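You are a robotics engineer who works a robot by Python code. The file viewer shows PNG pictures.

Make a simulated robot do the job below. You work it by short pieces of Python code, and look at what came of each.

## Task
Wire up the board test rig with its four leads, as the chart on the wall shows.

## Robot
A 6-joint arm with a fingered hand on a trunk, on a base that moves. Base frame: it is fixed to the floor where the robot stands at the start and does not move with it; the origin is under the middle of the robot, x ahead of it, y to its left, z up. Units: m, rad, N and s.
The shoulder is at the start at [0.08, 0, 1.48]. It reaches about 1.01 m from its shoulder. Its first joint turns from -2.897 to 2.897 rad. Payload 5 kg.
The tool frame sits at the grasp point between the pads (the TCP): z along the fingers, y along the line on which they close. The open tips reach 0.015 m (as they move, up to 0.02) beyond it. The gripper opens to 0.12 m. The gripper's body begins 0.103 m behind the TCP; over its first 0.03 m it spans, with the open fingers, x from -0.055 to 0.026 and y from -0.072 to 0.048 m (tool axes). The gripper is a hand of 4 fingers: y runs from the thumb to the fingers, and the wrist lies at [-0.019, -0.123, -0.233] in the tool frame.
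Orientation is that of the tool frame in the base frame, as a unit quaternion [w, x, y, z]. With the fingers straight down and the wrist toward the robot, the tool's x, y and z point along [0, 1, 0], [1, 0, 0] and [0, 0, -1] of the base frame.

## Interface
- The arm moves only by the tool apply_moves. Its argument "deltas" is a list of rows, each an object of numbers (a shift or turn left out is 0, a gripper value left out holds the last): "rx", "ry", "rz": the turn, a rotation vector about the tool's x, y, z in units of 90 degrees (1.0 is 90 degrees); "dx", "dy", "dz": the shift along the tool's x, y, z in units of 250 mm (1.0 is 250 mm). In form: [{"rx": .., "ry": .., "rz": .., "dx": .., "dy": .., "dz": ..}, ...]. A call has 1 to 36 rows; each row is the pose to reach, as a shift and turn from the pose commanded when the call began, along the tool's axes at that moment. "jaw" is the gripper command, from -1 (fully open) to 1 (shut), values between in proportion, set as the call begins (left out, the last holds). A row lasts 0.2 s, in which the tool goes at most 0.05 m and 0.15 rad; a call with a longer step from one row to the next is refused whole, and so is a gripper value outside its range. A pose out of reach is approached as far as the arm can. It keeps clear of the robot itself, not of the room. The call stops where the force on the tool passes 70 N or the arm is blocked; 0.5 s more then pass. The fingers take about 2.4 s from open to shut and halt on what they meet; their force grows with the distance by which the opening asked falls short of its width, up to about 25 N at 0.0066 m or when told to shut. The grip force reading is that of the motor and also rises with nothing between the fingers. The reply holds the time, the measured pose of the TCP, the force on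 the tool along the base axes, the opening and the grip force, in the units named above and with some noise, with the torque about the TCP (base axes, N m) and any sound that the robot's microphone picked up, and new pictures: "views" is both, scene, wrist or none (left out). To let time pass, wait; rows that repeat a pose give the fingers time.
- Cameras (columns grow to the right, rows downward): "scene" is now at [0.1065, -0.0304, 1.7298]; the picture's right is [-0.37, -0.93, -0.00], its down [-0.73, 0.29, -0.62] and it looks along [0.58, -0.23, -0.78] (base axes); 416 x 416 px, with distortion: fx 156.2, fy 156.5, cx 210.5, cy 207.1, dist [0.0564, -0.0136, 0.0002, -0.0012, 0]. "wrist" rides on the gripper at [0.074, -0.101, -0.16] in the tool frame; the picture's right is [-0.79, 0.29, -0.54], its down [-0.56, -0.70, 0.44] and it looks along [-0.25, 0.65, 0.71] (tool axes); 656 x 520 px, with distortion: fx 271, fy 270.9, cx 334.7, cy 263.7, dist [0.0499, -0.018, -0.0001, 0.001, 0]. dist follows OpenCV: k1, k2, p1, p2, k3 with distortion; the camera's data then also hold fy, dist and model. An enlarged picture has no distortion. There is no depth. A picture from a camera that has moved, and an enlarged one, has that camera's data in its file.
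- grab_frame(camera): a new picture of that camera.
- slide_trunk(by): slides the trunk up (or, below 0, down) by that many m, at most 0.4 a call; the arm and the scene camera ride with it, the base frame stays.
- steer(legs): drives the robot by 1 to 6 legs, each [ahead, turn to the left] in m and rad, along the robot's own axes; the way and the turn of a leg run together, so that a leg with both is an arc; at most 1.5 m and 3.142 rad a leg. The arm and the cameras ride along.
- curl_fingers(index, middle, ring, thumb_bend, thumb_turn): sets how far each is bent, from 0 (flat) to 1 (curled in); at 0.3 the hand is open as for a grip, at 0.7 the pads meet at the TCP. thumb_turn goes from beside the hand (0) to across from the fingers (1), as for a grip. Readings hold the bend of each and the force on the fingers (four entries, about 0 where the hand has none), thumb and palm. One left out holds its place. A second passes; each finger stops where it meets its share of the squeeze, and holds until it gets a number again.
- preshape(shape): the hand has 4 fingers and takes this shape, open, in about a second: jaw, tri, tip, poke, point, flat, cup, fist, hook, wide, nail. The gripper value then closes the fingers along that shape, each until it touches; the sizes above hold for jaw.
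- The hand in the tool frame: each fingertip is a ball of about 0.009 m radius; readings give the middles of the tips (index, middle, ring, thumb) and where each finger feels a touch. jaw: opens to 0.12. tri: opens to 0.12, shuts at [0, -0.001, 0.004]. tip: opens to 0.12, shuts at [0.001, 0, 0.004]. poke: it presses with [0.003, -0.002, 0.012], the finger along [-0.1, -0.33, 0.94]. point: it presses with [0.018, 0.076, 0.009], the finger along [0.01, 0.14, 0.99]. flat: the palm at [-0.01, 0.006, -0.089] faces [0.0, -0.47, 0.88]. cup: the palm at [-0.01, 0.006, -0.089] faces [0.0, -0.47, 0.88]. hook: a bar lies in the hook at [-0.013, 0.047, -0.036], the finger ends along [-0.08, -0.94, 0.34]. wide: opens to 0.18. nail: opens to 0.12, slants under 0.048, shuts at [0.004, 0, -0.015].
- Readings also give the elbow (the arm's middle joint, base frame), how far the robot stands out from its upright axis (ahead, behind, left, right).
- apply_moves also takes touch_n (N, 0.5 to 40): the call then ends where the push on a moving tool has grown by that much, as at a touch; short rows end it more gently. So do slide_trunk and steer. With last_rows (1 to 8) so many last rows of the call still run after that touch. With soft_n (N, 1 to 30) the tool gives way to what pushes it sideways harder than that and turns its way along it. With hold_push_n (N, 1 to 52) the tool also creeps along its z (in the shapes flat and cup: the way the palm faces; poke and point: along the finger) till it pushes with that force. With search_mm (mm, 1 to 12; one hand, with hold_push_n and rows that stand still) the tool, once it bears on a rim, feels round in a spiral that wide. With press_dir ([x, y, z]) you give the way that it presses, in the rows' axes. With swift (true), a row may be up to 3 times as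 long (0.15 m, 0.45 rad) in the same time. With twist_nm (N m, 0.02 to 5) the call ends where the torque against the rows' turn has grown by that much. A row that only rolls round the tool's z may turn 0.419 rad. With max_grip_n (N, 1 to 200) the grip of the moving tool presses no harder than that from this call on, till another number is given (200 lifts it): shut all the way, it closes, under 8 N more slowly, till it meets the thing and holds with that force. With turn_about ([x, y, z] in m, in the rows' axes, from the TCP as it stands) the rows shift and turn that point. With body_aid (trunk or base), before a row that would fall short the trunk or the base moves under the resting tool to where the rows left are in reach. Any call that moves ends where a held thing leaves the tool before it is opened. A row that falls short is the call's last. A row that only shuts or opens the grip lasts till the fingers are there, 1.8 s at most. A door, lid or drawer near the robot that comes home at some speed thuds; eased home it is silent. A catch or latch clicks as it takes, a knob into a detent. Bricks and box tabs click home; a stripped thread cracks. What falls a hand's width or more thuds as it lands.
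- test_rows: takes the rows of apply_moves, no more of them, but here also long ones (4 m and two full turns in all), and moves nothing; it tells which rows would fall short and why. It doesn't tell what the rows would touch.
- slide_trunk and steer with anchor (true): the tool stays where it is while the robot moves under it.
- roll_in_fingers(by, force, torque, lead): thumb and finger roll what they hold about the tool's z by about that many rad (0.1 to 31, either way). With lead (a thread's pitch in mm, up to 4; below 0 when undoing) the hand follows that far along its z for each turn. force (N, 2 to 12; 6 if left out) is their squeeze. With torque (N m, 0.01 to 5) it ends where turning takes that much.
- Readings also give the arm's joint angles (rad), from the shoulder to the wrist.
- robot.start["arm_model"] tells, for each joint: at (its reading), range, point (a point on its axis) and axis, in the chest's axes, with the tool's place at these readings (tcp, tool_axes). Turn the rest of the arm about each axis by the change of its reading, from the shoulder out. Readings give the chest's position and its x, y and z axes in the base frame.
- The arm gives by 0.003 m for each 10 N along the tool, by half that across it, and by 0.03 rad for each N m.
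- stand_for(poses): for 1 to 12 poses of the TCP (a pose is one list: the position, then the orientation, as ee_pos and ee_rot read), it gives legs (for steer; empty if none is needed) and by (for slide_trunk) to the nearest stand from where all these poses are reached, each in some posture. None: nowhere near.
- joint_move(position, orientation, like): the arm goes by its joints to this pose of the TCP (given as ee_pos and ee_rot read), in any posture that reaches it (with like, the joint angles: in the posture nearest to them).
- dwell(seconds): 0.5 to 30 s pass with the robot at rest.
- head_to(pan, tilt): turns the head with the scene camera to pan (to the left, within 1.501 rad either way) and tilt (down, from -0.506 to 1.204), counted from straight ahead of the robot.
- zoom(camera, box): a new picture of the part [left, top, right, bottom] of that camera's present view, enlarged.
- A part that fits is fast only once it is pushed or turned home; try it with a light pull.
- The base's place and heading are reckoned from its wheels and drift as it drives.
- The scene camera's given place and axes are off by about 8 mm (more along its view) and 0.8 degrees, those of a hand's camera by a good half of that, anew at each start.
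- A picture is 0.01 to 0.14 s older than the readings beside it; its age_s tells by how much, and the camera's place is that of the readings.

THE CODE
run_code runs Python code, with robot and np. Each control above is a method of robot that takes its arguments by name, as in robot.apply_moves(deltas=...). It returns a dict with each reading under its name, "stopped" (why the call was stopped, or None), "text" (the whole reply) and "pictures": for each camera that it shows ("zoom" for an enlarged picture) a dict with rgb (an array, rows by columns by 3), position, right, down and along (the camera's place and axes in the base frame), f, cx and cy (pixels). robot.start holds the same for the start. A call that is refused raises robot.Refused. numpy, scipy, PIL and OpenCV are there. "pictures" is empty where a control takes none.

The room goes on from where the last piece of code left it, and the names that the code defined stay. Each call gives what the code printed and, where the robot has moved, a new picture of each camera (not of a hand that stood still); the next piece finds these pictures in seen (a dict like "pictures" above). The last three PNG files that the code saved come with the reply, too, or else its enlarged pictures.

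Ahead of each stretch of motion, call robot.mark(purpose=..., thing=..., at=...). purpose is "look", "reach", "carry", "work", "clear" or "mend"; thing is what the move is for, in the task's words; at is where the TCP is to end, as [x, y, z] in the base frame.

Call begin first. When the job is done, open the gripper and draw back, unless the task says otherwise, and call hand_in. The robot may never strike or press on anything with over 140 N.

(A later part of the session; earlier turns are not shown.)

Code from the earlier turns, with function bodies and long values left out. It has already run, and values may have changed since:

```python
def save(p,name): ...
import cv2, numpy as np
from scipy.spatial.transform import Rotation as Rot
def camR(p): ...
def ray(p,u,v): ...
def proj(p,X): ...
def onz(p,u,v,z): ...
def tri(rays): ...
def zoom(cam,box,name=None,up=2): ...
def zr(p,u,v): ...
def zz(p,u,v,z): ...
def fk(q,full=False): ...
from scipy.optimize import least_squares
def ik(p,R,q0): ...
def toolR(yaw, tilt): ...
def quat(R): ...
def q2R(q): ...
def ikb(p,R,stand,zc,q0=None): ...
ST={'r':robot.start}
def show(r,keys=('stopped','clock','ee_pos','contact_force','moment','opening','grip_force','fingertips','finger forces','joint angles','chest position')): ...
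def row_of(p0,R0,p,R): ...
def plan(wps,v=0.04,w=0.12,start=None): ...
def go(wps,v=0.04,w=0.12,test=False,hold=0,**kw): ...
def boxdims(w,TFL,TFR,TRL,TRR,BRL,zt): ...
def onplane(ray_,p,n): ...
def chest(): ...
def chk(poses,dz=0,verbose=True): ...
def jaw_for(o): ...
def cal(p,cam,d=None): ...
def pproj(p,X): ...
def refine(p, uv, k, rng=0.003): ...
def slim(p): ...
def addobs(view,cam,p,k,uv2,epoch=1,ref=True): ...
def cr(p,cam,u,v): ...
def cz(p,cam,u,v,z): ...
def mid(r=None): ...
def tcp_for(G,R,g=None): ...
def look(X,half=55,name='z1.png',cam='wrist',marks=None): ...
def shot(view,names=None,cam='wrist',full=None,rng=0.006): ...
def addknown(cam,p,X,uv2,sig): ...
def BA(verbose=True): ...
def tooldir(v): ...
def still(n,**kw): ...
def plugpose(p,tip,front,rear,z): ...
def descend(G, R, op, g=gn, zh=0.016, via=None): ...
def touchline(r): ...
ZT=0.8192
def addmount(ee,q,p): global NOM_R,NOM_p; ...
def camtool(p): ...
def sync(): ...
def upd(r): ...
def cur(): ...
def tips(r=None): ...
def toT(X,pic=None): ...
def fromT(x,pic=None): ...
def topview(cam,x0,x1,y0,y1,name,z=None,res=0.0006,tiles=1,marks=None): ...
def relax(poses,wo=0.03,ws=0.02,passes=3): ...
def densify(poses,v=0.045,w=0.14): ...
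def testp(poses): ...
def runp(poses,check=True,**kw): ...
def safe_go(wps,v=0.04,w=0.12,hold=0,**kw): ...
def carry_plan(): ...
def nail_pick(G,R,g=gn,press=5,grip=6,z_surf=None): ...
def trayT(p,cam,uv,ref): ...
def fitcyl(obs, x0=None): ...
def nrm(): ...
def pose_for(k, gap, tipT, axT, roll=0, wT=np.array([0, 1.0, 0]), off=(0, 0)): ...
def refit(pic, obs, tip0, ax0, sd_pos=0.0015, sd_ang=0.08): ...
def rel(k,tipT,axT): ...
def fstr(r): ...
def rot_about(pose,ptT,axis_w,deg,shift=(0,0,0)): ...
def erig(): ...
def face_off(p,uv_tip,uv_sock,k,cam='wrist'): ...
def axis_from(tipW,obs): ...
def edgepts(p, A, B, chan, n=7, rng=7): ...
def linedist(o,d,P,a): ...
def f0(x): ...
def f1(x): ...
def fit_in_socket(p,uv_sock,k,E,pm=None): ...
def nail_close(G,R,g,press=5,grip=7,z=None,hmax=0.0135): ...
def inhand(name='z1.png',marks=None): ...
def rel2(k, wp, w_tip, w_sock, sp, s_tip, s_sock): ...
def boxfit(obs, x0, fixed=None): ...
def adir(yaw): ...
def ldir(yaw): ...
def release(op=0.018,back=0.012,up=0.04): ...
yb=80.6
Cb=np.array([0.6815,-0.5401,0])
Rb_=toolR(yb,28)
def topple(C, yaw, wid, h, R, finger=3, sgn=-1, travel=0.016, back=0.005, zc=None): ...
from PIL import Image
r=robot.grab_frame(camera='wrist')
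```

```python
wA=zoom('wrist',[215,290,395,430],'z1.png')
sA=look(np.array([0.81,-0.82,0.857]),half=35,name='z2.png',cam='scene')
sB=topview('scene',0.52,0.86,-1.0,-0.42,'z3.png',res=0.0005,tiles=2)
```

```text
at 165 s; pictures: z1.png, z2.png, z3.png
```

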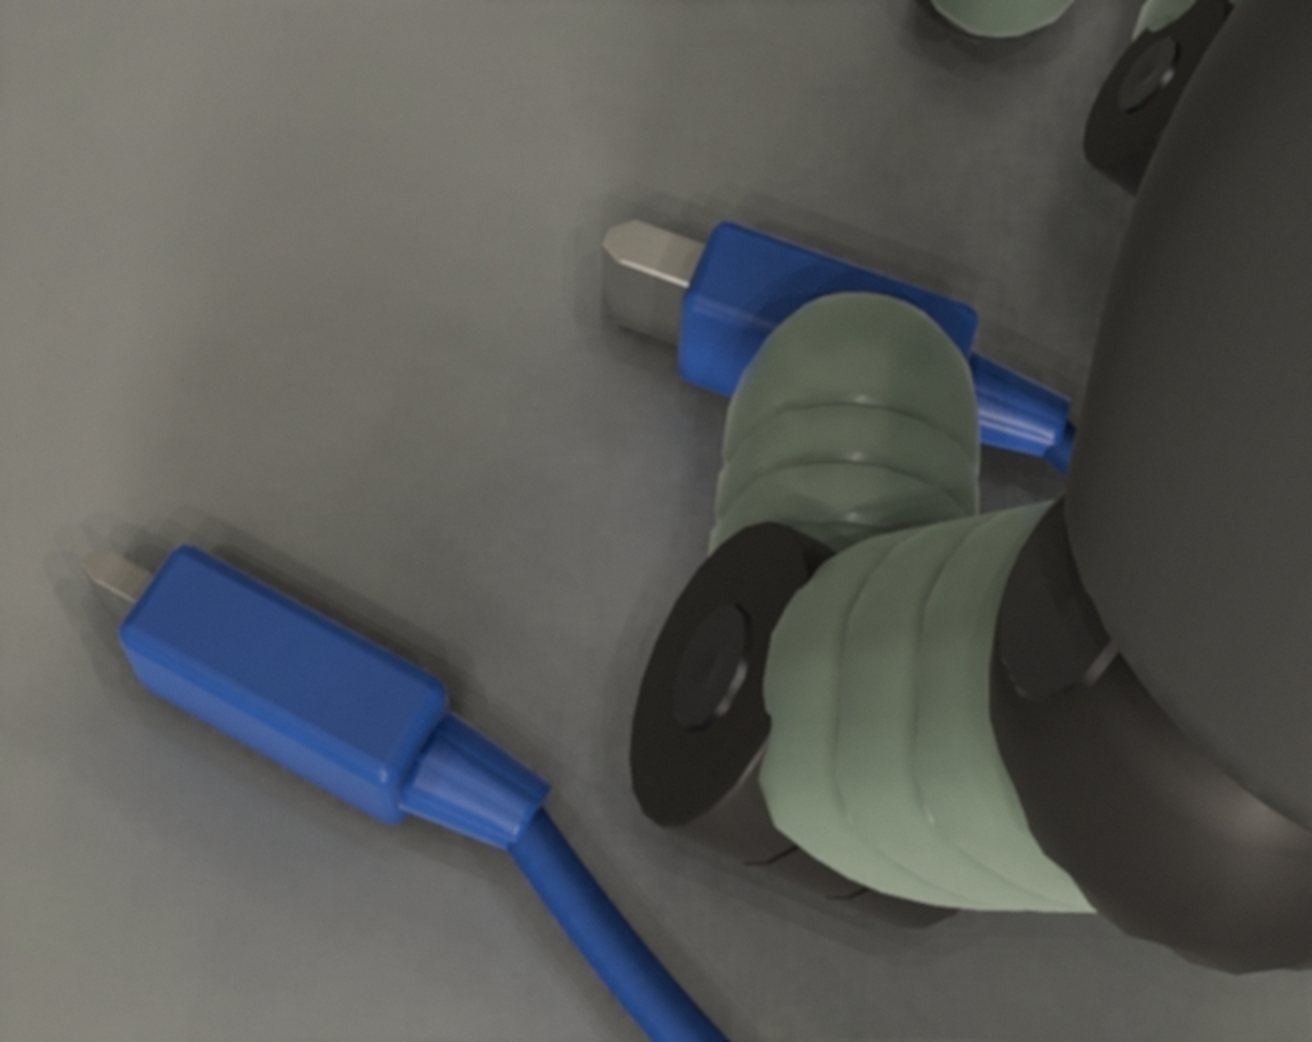

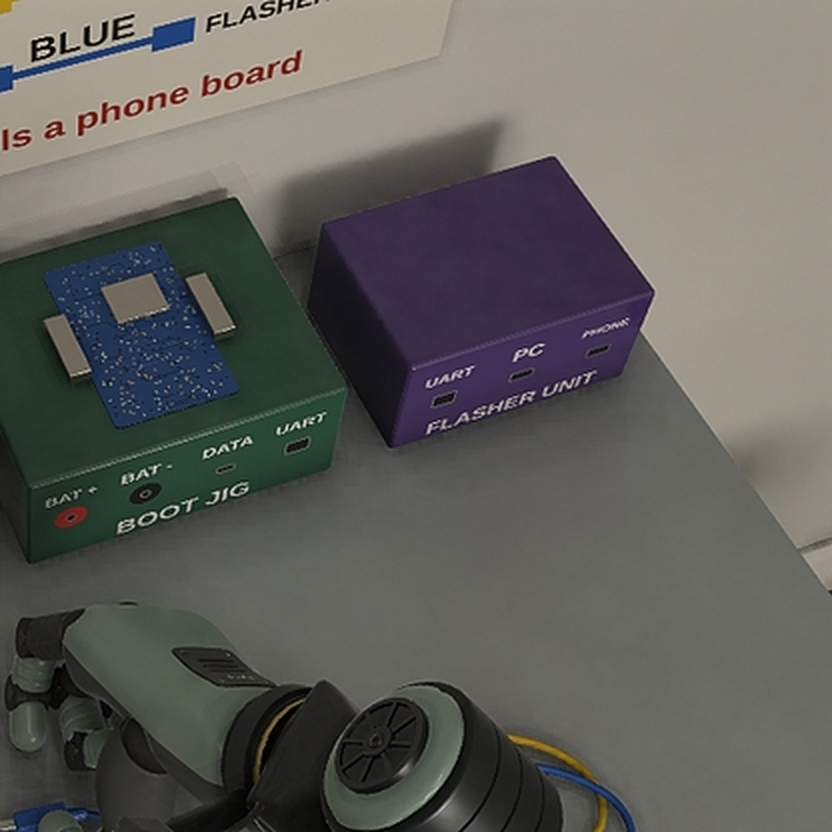

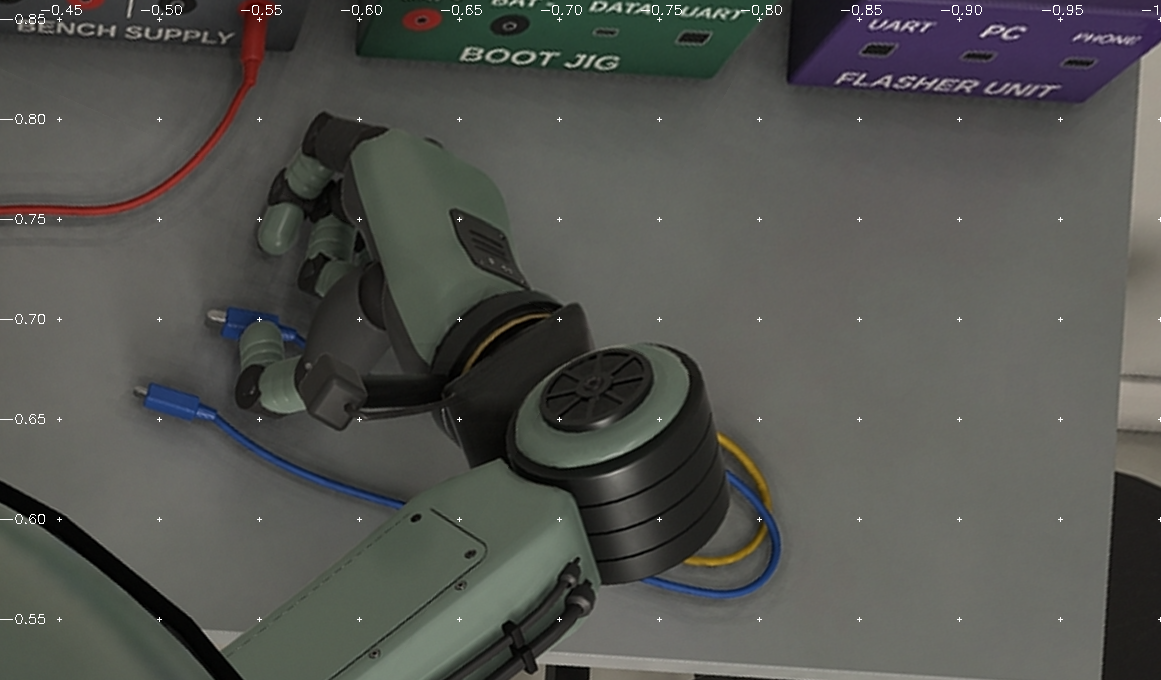

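```python
print(ST['r']['text'])
print(ST['r'].keys())
# fit b1 from the zoom
obs=[(wA,'wrist',(684,300),(1,1,1)),(wA,'wrist',(722,220),(1,-1,1)),(wA,'wrist',(980,311),(-1,-1,1)),(wA,'wrist',(680,378),(1,1,0))]
xb=boxfit(obs,[0.693,-0.543,np.radians(80),0.026,0.0094,0.0152],fixed=np.array([0.026,0.0094,0.0152]))
xb=boxfit(obs,[0.693,-0.543,np.radians(80),0.026,0.0094,0.0152])
obs=[(wA,'wrist',(118,632),(1,1,1)),(wA,'wrist',(183,543),(1,-1,1)),(wA,'wrist',(448,688),(-1,-1,1)),(wA,'wrist',(385,778),(-1,1,1)),(wA,'wrist',(395,828),(-1,1,0)),(wA,'wrist',(136,685),(1,1,0))]
xb2=boxfit(obs,[0.657,-0.504,np.radians(72),0.026,0.0085,0.012])
```

```text
clock: 164.8
ee_pos: [0.7077, -0.5478, 0.8279]
ee_rot: [-0.156, 0.742, 0.625, 0.185]
contact_force: [-0.9, 0.2, 1.0]
moment: [0.04, -0.05, 0.0]
opening: 0.0333
grip_force: 0.0
shape: nail
bend: [0.7, 0.93, 0.95, 0.48, 1.0]
finger forces: [0.1, 0.0, 0.0, 0.0, 0.1, 0.1]
fingertips: [[0.0034, 0.0263, -0.0138], [-0.0122, -0.004, -0.0556], [-0.0326, -0.0087, -0.0664], [0.0032, -0.0274, -0.0157]]
joint angles: [0.873, -0.04, 0.0, 1.686, 0.761, -1.433, -0.599]
elbow: [0.3515, -0.3788, 1.036]
joints allow a turn about the tool's z of: [1.92, -1.396]
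trunk travel left (down, up): [-0.724, 0.116]
robot x, y, heading: [0.2622, -0.3621, -0.04]
stands out: [0.527, 0.296, 0.338, 0.342]
chest position: [0.2619, -0.3609, 1.4445]
chest axes: [[0.9993, -0.0366, 0.0001], [0.0366, 0.9993, 0.0], [-0.0001, 0.0, 1.0]]
head pan, tilt: [-0.374, 0.899]
dict_keys(['stopped', 'text', 'clock', 'ee_pos', 'ee_rot', 'contact_force', 'moment', 'opening', 'grip_force', 'shape', 'bend', 'finger forces', 'fingertips', 'joint angles', 'elbow', "joints allow a turn about the tool's z of", 'trunk travel left (down, up)', 'robot x, y, heading', 'stands out', 'chest position', 'chest axes', 'head pan, tilt', 'pictures'])
centre [ 0.6945 -0.5441] yaw 79.0 len,wid,h [25.8  9.3 15.2] rms 0.61
centre [ 0.6944 -0.5439] yaw 79.1 len,wid,h [25.2  8.9 15.6] rms 0.17
centre [ 0.6576 -0.5049] yaw 72.8 len,wid,h [25.1  8.2 11.8] rms 0.57
at 165 s; pictures: none, as the robot has not moved
```

```python
def rollover(C,yaw,wid,h,R,finger=0,back=0.002,inset=0.003,pre=[]):
    tip=np.array(ST['r']['fingertips'][finger]);d=-ldir(yaw)*(1 if finger==0 else -1)   # drag toward the finger's own side
    B=np.array([C[0],C[1],0])+d*(wid/2-inset+0.008)-adir(yaw)*back
    P=lambda z:tcp_for(B+[0,0,ZT+z],R,tip)
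    robot.mark(purpose='work',thing='roll the plug onto its flat side',at=[float(x) for x in P(h+0.008)+d*0.018])
    r=safe_go(pre+[(P(h+0.016),R)],v=0.015)
    r=go([(P(h+0.006),R)],v=0.002,touch_n=1.8)
    print('touch',r['stopped'],tips()[[0,3]],r['contact_force'],r['finger forces'],[l for l in r['text'].split('\n') if 'touch' in l])
    return d
C=np.array([0.6945,-0.544]);R=toolR(79,28)
p0,R0=cur()
d=rollover(C,79,0.0094,0.0152,R,pre=[(p0+[-0.012,0.003,0.009],R)])
print(ST['r']['text'])
w1=look(np.array([0.695,-0.544,0.83]),half=70,name='z1.png')
```

```text
STOPPED stopped in row 5: the force on the tool changed by as much as was asked; the commanded pose now lies on the row's line, as far along as the tool got
touch stopped in row 5: the force on the tool changed by as much as was asked; the commanded pose now lies on the row's line, as far along as the tool got [[ 0.7034 -0.5491  0.8475]
 [ 0.6512 -0.5384  0.8479]] [0.8, -0.3, 1.1] [1.1, 0.0, 0.0, 0.1, 0.0, 0.0] ['touch: [[-0.0013, 0.0201, -0.0071], -, -, -]']
clock: 167.5
ee_pos: [0.6794, -0.5397, 0.8306]
ee_rot: [-0.154, 0.748, 0.617, 0.188]
contact_force: [0.8, -0.3, 1.1]
moment: [-0.02, -0.06, 0.02]
opening: 0.0332
grip_force: 0.1
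shape: nail
bend: [0.7, 0.93, 0.95, 0.48, 1.0]
finger forces: [1.1, 0.0, 0.0, 0.1, 0.0, 0.0]
fingertips: [[0.0024, 0.0258, -0.0155], [-0.0122, -0.004, -0.0556], [-0.0326, -0.0087, -0.0664], [0.0032, -0.0274, -0.0157]]
touch: [[-0.0013, 0.0201, -0.0071], -, -, -]
joint angles: [0.929, -0.108, 0.0, 1.768, 0.768, -1.466, -0.613]
elbow: [0.3391, -0.359, 1.0352]
joints allow a turn about the tool's z of: [1.92, -1.222]
trunk travel left (down, up): [-0.723, 0.117]
robot x, y, heading: [0.2622, -0.3621, -0.04]
stands out: [0.497, 0.296, 0.338, 0.338]
chest position: [0.2619, -0.3608, 1.4445]
chest axes: [[0.9993, -0.0366, 0.0001], [0.0366, 0.9993, 0.0], [-0.0001, 0.0, 1.0]]
head pan, tilt: [-0.374, 0.899]
stopped in row 5: the force on the tool changed by as much as was asked; the commanded pose now lies on the row's line, as far along as the tool got
at 167 s; pictures: scene, wrist, z1.png
```

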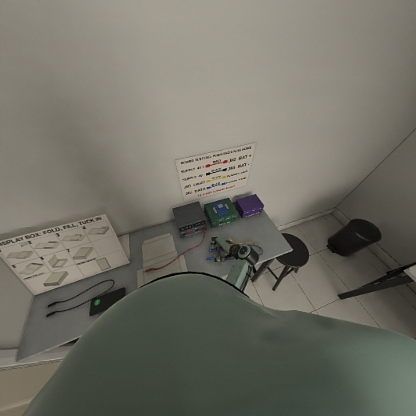

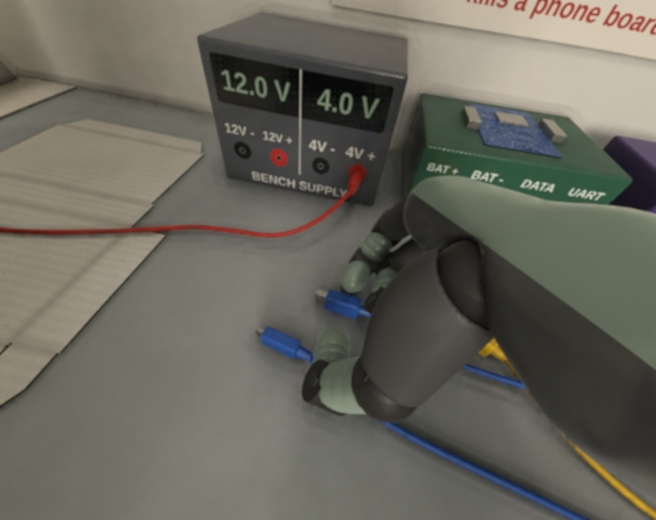

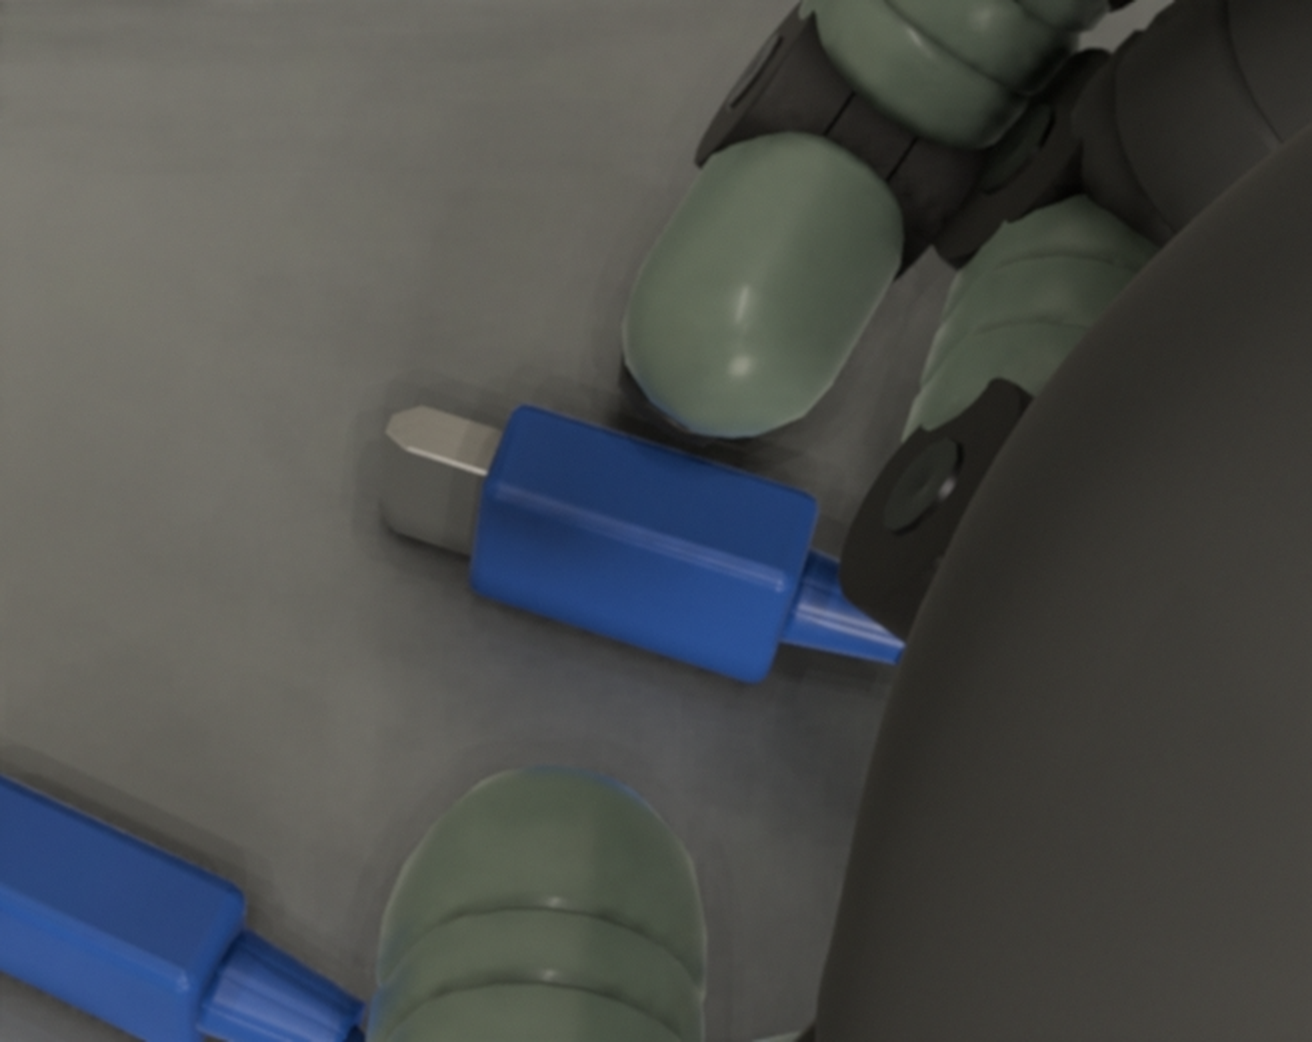

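```python
obs=[(w1,'wrist',(485,485),(1,1,1)),(w1,'wrist',(518,402),(1,-1,1)),(w1,'wrist',(821,496),(-1,-1,1)),(w1,'wrist',(792,586),(-1,1,1)),(w1,'wrist',(469,591),(1,1,0)),(w1,'wrist',(765,687),(-1,1,0))]
xb=boxfit(obs,[0.693,-0.543,np.radians(80),0.026,0.0094,0.0152])
Ct=np.array([xb[0],xb[1],ZT]);
for nm,X in (('ball',tips()[0]),('touch',fromT(ST['r']['touch'][0]))):
    e=X-Ct;print(nm,'side',e@d*1e3,'along',e@adir(79)*1e3,'z',e[2]*1e3)
```

```text
centre [ 0.6947 -0.5431] yaw 79.2 len,wid,h [25.6  8.9 15.5] rms 0.31
ball side 9.634274310620444 along -4.29938909033806 z 28.278125112104146
touch side 3.963070805048348 along -3.630053267160752 z 19.105914890232945
at 167 s; pictures: none, as the robot has not moved
```

```python
p0,R0=cur()
r=go([(p0+d*0.004+[0,0,-0.0008],R0),(p0+d*0.010+[0,0,-0.0015],R0),(p0+d*0.020+[0,0,-0.001],R0)],v=0.004)
show(r,('stopped','contact_force','finger forces','fingertips'));print(touchline(r))
w1=look(np.array([0.702,-0.545,0.826]),half=70,name='z1.png')
```

```text
stopped : None
contact_force : [-0.3, 0.5, -0.9]
finger forces : [0.1, 0.0, 0.0, 0.0, 0.0, 0.0]
fingertips : [[0.0024, 0.0258, -0.0155], [-0.0122, -0.004, -0.0556], [-0.0326, -0.0087, -0.0664], [0.0032, -0.0274, -0.0157]]
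[]
at 169 s; pictures: scene, wrist, z1.png
```

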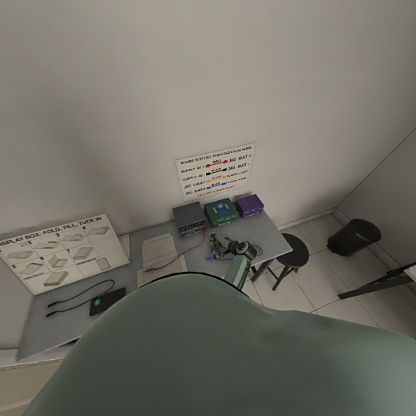

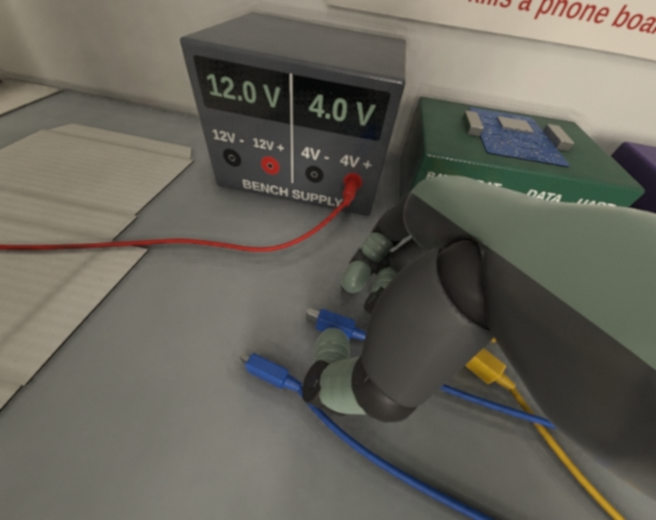

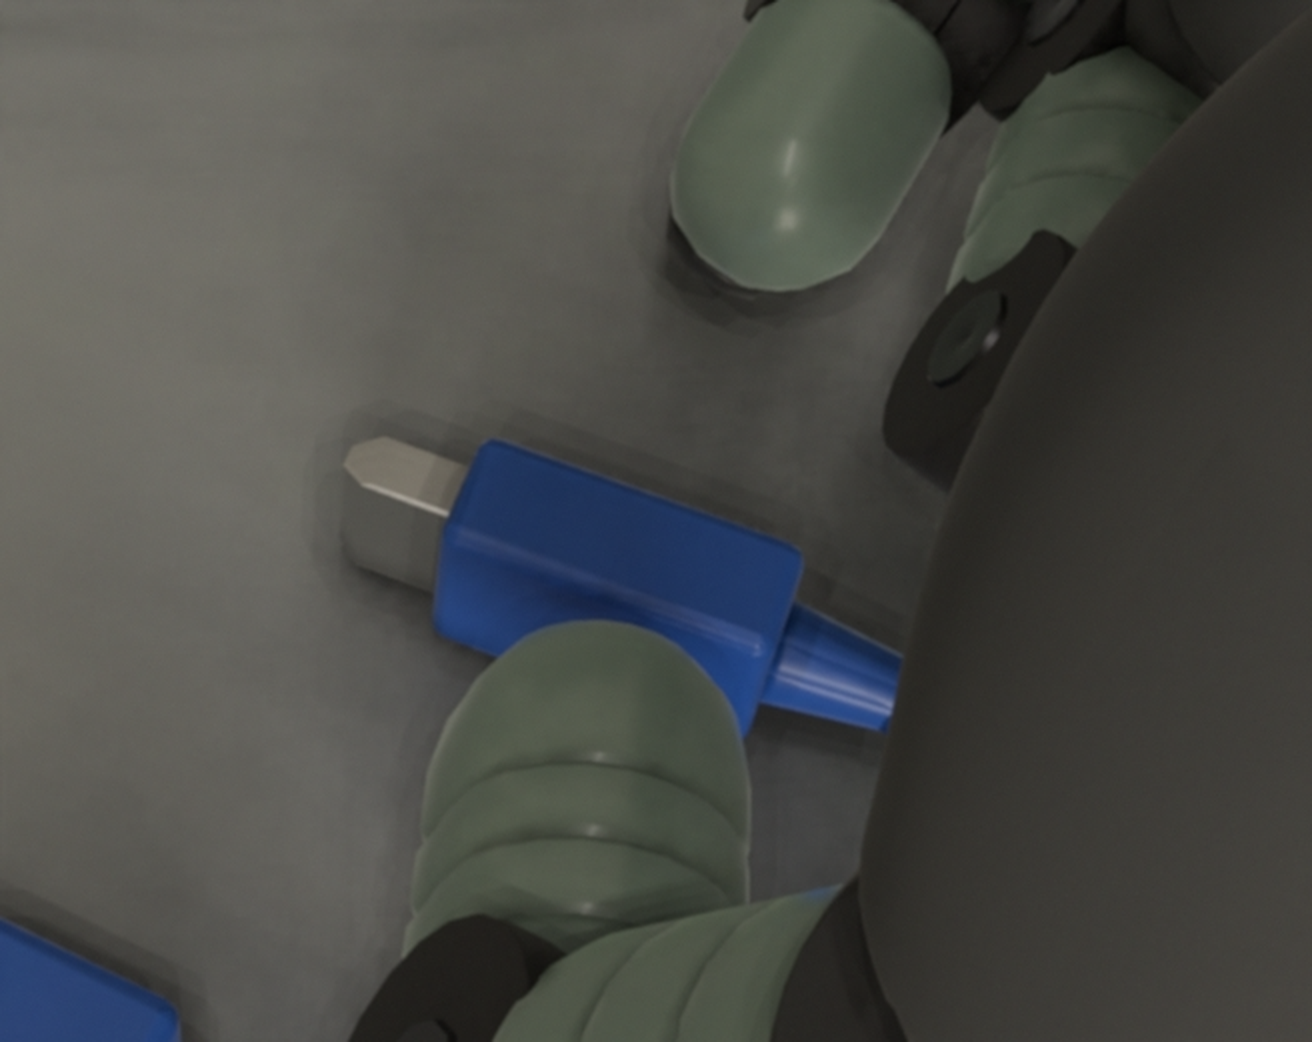

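```python
obs=[(w1,'wrist',(446,524),(1,1,1)),(w1,'wrist',(484,437),(1,-1,1)),(w1,'wrist',(806,549),(-1,-1,1)),(w1,'wrist',(768,650),(-1,1,1)),(w1,'wrist',(432,633),(1,1,0))]
xb=boxfit(obs,[0.693,-0.543,np.radians(80),0.026,0.0094,0.0152])
w2=look(tips()[0]+[0,0,-0.005],half=30,name='z2.png')
im=np.array(Image.open('z2.png')).astype(float);Image.fromarray(np.clip((im/255)**0.6*400-60,0,255).astype(np.uint8)).save('z2.png')
s2=look(np.array([0.70,-0.55,0.83]),half=20,name='z3.png',cam='scene')
```

```text
centre [ 0.6946 -0.5421] yaw 76.7 len,wid,h [25.3  8.5 16.5] rms 0.39
at 169 s; pictures: z2.png, z3.png
```

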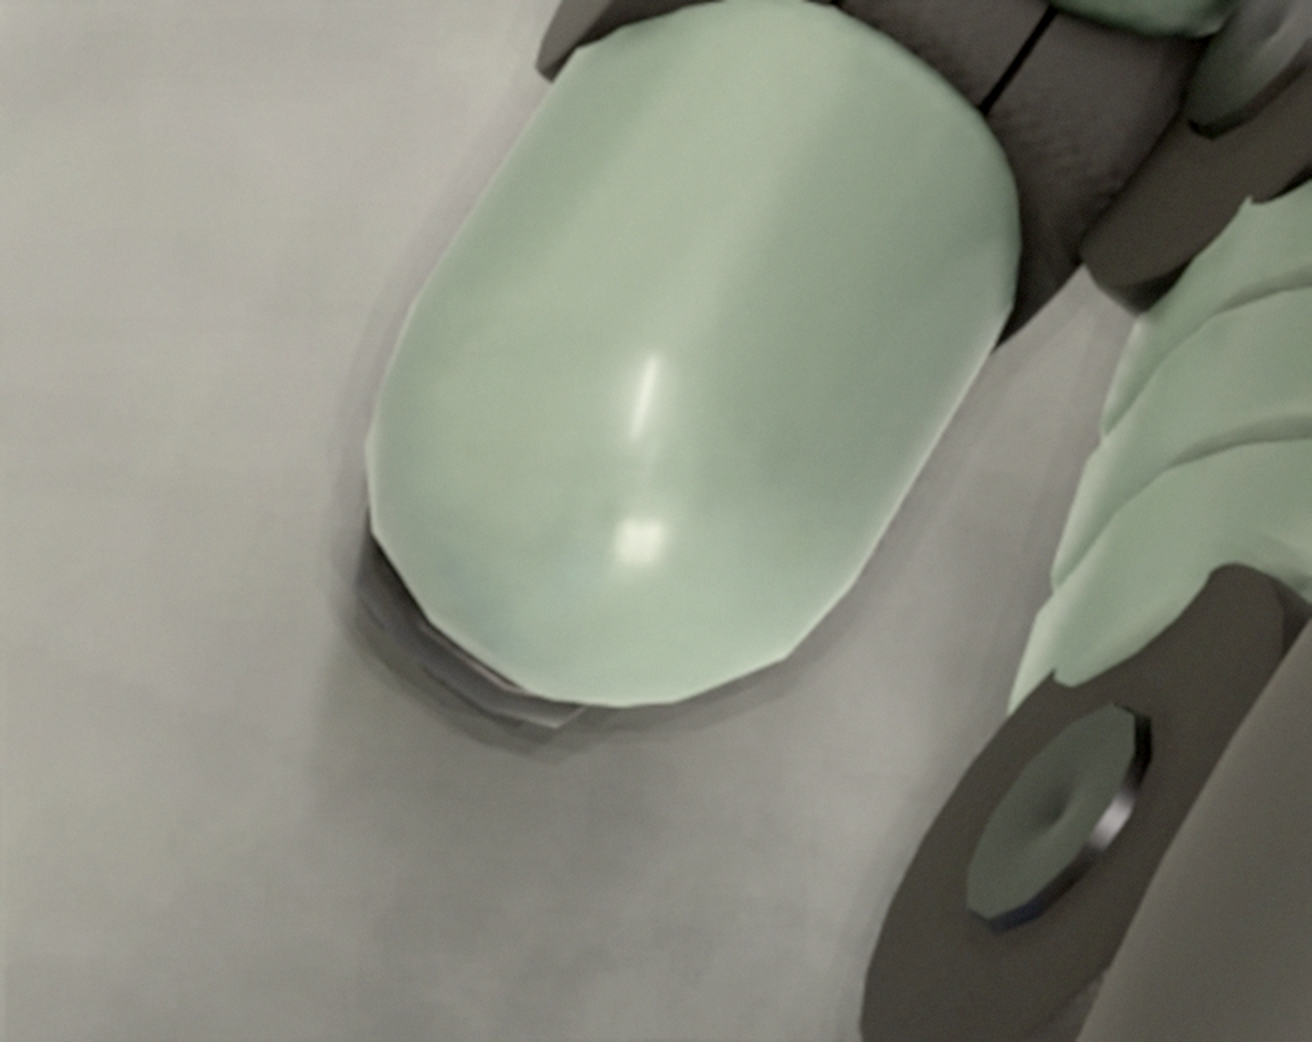

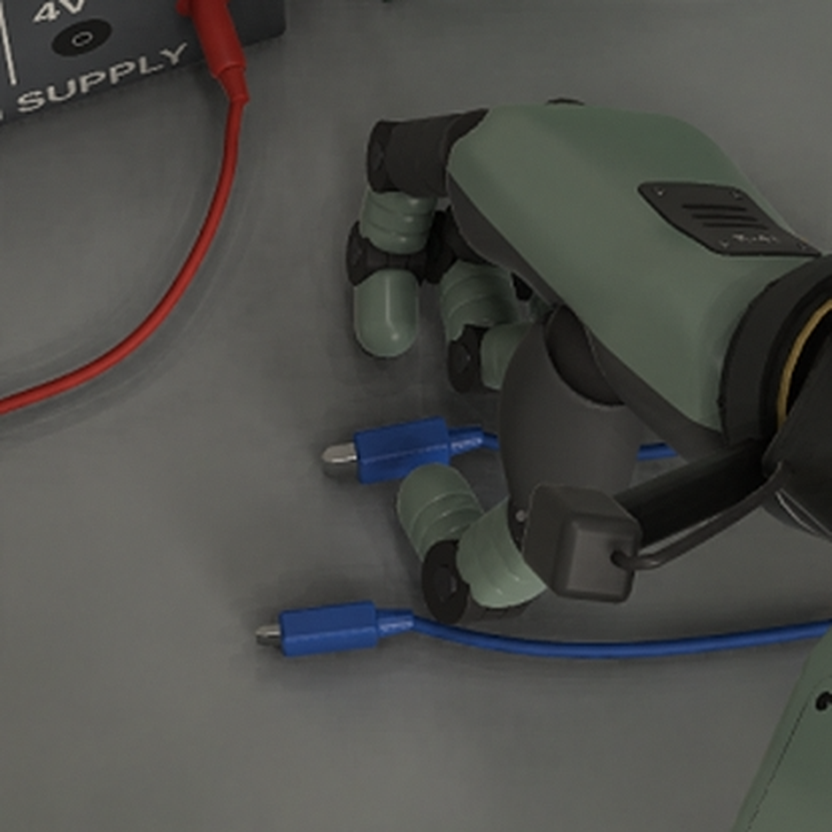

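```python
def sweep(C,yaw,wid,R,finger=3,back=0.002,z0=0.0137,fw=0.015,rise=0.007,pre=[],v=0.005):
    tip=np.array(ST['r']['fingertips'][finger]);d=-ldir(yaw)*(1 if finger==3 else -1)
    B=np.array([C[0],C[1],ZT])-d*(wid/2+0.009)-adir(yaw)*back
    P=lambda s,z:(tcp_for(B+d*s+[0,0,z],R,tip),R)
    robot.mark(purpose='work',thing='roll the plug onto its flat side',at=[float(x) for x in P(fw,z0+rise)[0]])
    ps=plan(pre+[P(-0.004,z0+0.003),P(-0.0015,z0)],v=0.008)
    ps+=plan([P(0.0005,z0+0.0003),P(fw*0.5,z0+rise*0.57),P(fw,z0+rise)],v=v,start=ps[-1])
    r=runp(ps);show(r,('stopped','contact_force','finger forces'));print(tips()[[0,3]],touchline(r))
    return r
C=np.array([0.6946,-0.5425]);R=toolR(77,28)
r=sweep(C,77,0.0094,R)
w1=look(np.array([0.705,-0.545,0.826]),half=70,name='z1.png')
```

```text
stopped : None
contact_force : [0.0, -0.2, -0.5]
finger forces : [0.0, 0.0, 0.0, 0.0, 0.2, 0.0]
[[ 0.7449 -0.5583  0.8393]
 [ 0.6932 -0.5459  0.8399]] []
at 172 s; pictures: scene, wrist, z1.png
```

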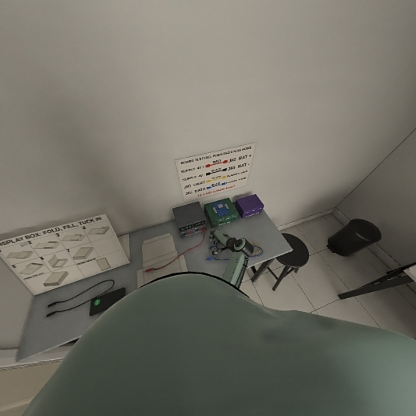

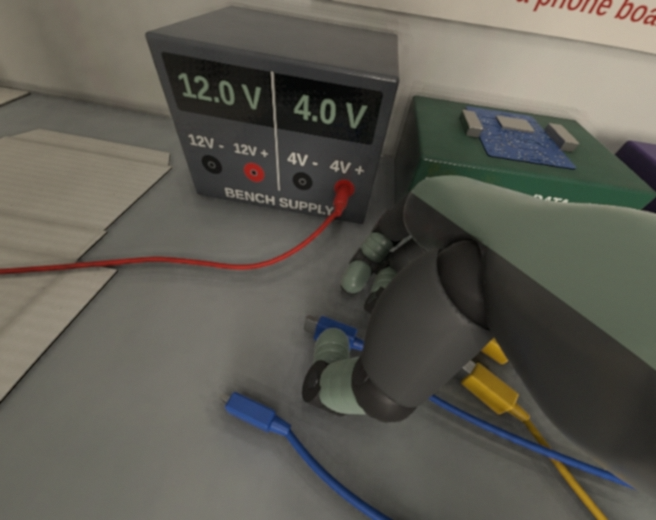

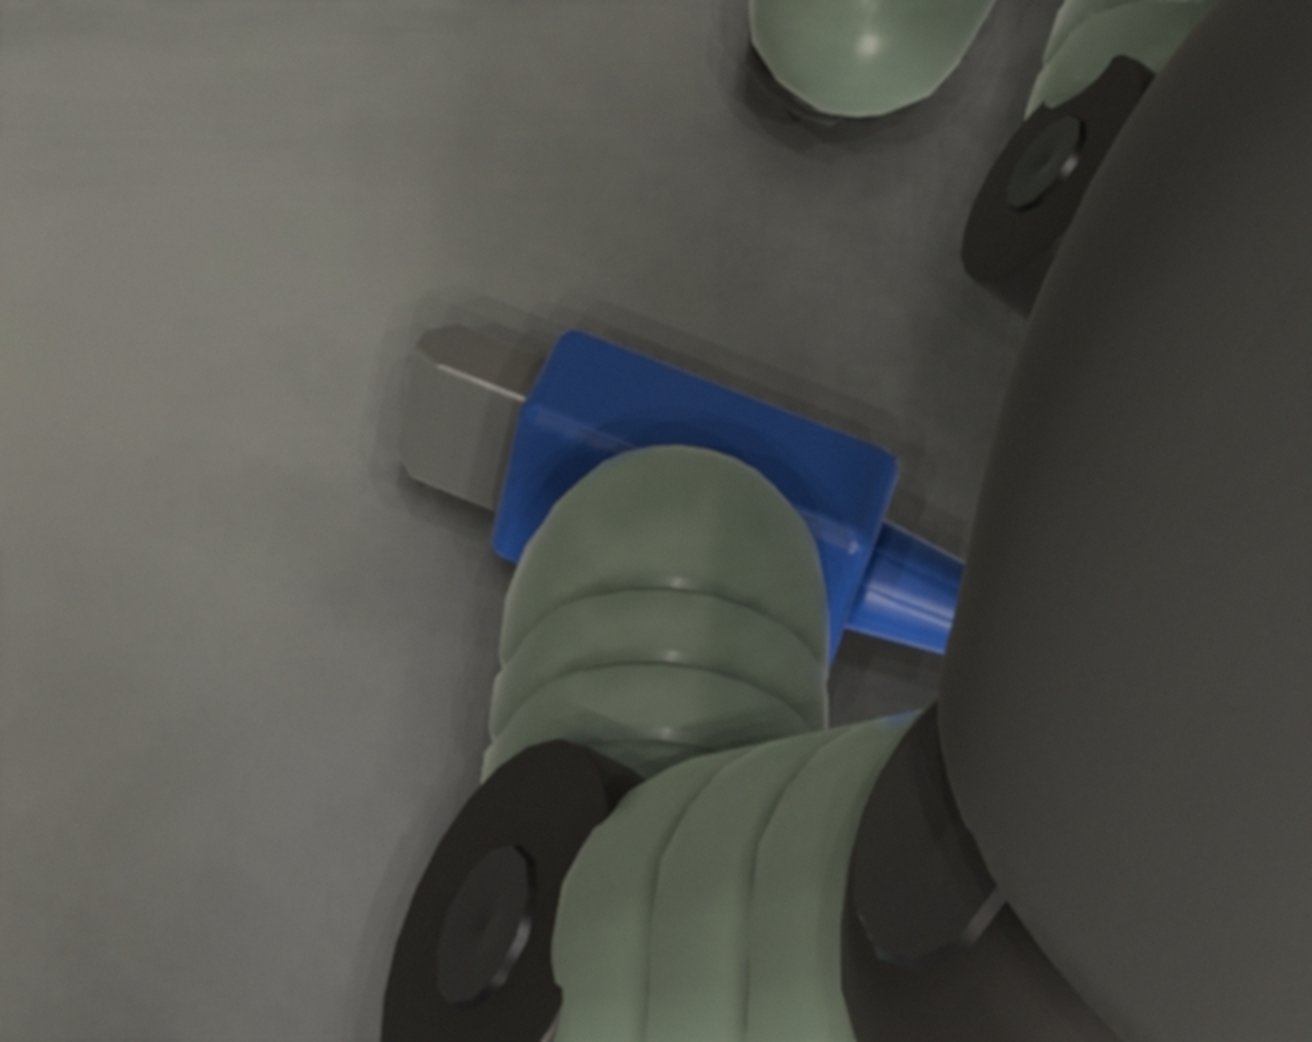

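```python
def boxpose(obs,x0,dims,prior=None):
    # x = centre(3), yaw, pitch(nose up +), roll ; obs corners as (f,l,u) with u=+-1, dims=(len,wid,h) ; roll>0 tips the top to the right
    def Rm(x): return Rot.from_euler('ZYX',[x[3],-x[4],x[5]]).as_matrix()
    rs=[(cr(p,cam,*uv),np.array(c)*np.array(dims)/2,0.0003 if cam=='wrist' else 0.0008) for p,cam,uv,c in obs]
    def f(x):
        r=[];R=Rm(x)
        for (o,d),c,sg in rs: r+=list(np.cross(x[:3]+R@c-o,d)/sg)
        if prior: r+=list(prior(x,R))
        return np.array(r)
    s=least_squares(f,x0,x_scale=[.001,.001,.001,.03,.03,.03]);x=s.x
    print('centre',x[:2],'z-ZT %.1f'%((x[2]-ZT)*1e3),'yaw,pitch,roll',np.degrees(x[3:]).round(1),'rms',np.sqrt(np.mean(s.fun**2)).round(2));return x,Rm(x)
D1=(0.0256,0.009,0.0153)
ontable=lambda dims:(lambda x,R:[(x[2]-np.abs(R[2])@np.array(dims)/2-ZT)/0.0005])
obs=[(w1,'wrist',(525,405),(1,1,1)),(w1,'wrist',(566,328),(1,-1,1)),(w1,'wrist',(903,459),(-1,-1,1)),(w1,'wrist',(864,546),(-1,1,1)),(w1,'wrist',(491,553),(1,1,-1))]
xx,Rp=boxpose(obs,[0.705,-0.545,ZT+0.008,np.radians(78),0,0.3],D1,ontable(D1))
print((tips()[3]-xx[:3])@Rp*1e3)
s2=look(np.array([0.70,-0.55,0.83]),half=20,name='z3.png',cam='scene')
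```

```text
centre [ 0.7057 -0.5473] z-ZT 8.8 yaw,pitch,roll [72.3 -1.5 15.9] rms 0.41
[-2.7401 15.14    7.9783]
at 172 s; pictures: z3.png
```

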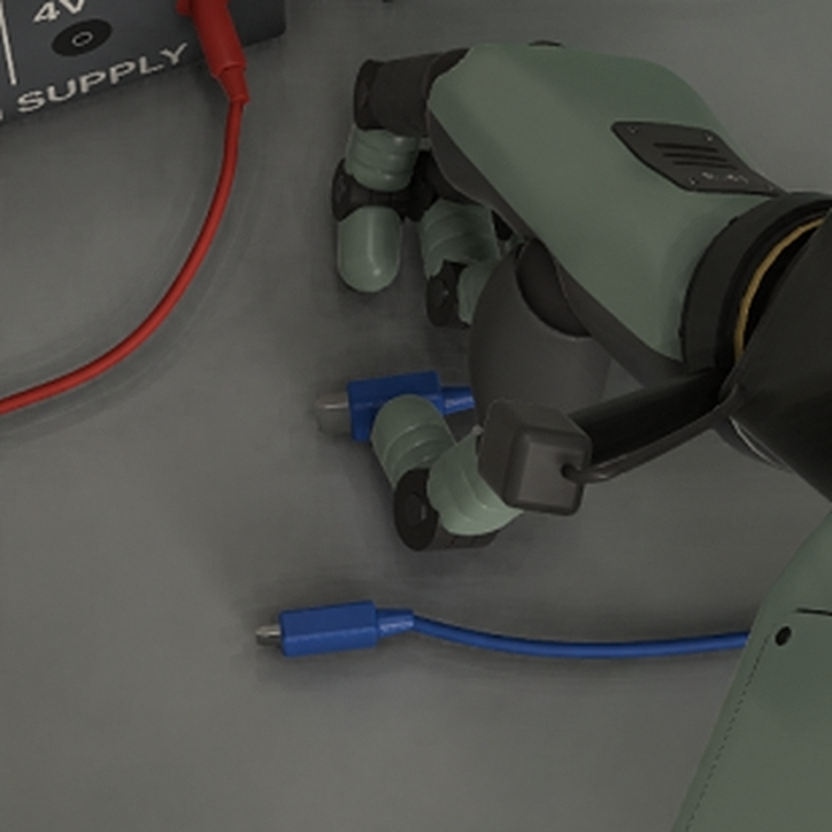

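```python
p0,R0=cur();d=-ldir(73)
r=safe_go([(p0+d*0.005+[0,0,0.0032],R0),(p0+d*0.011+[0,0,0.0052],R0)],v=0.005)
show(r,('stopped','contact_force','finger forces'));print(tips()[[0,3]],touchline(r))
w1=look(np.array([0.715,-0.549,0.826]),half=70,name='z1.png')
s2=look(np.array([0.71,-0.55,0.83]),half=20,name='z3.png',cam='scene')
```

```text
stopped : None
contact_force : [-0.4, 0.9, 0.0]
finger forces : [0.0, 0.0, 0.0, 0.0, 0.0, 0.0]
[[ 0.7563 -0.5602  0.845 ]
 [ 0.7046 -0.5478  0.8455]] []
at 173 s; pictures: scene, wrist, z1.png, z3.png
```

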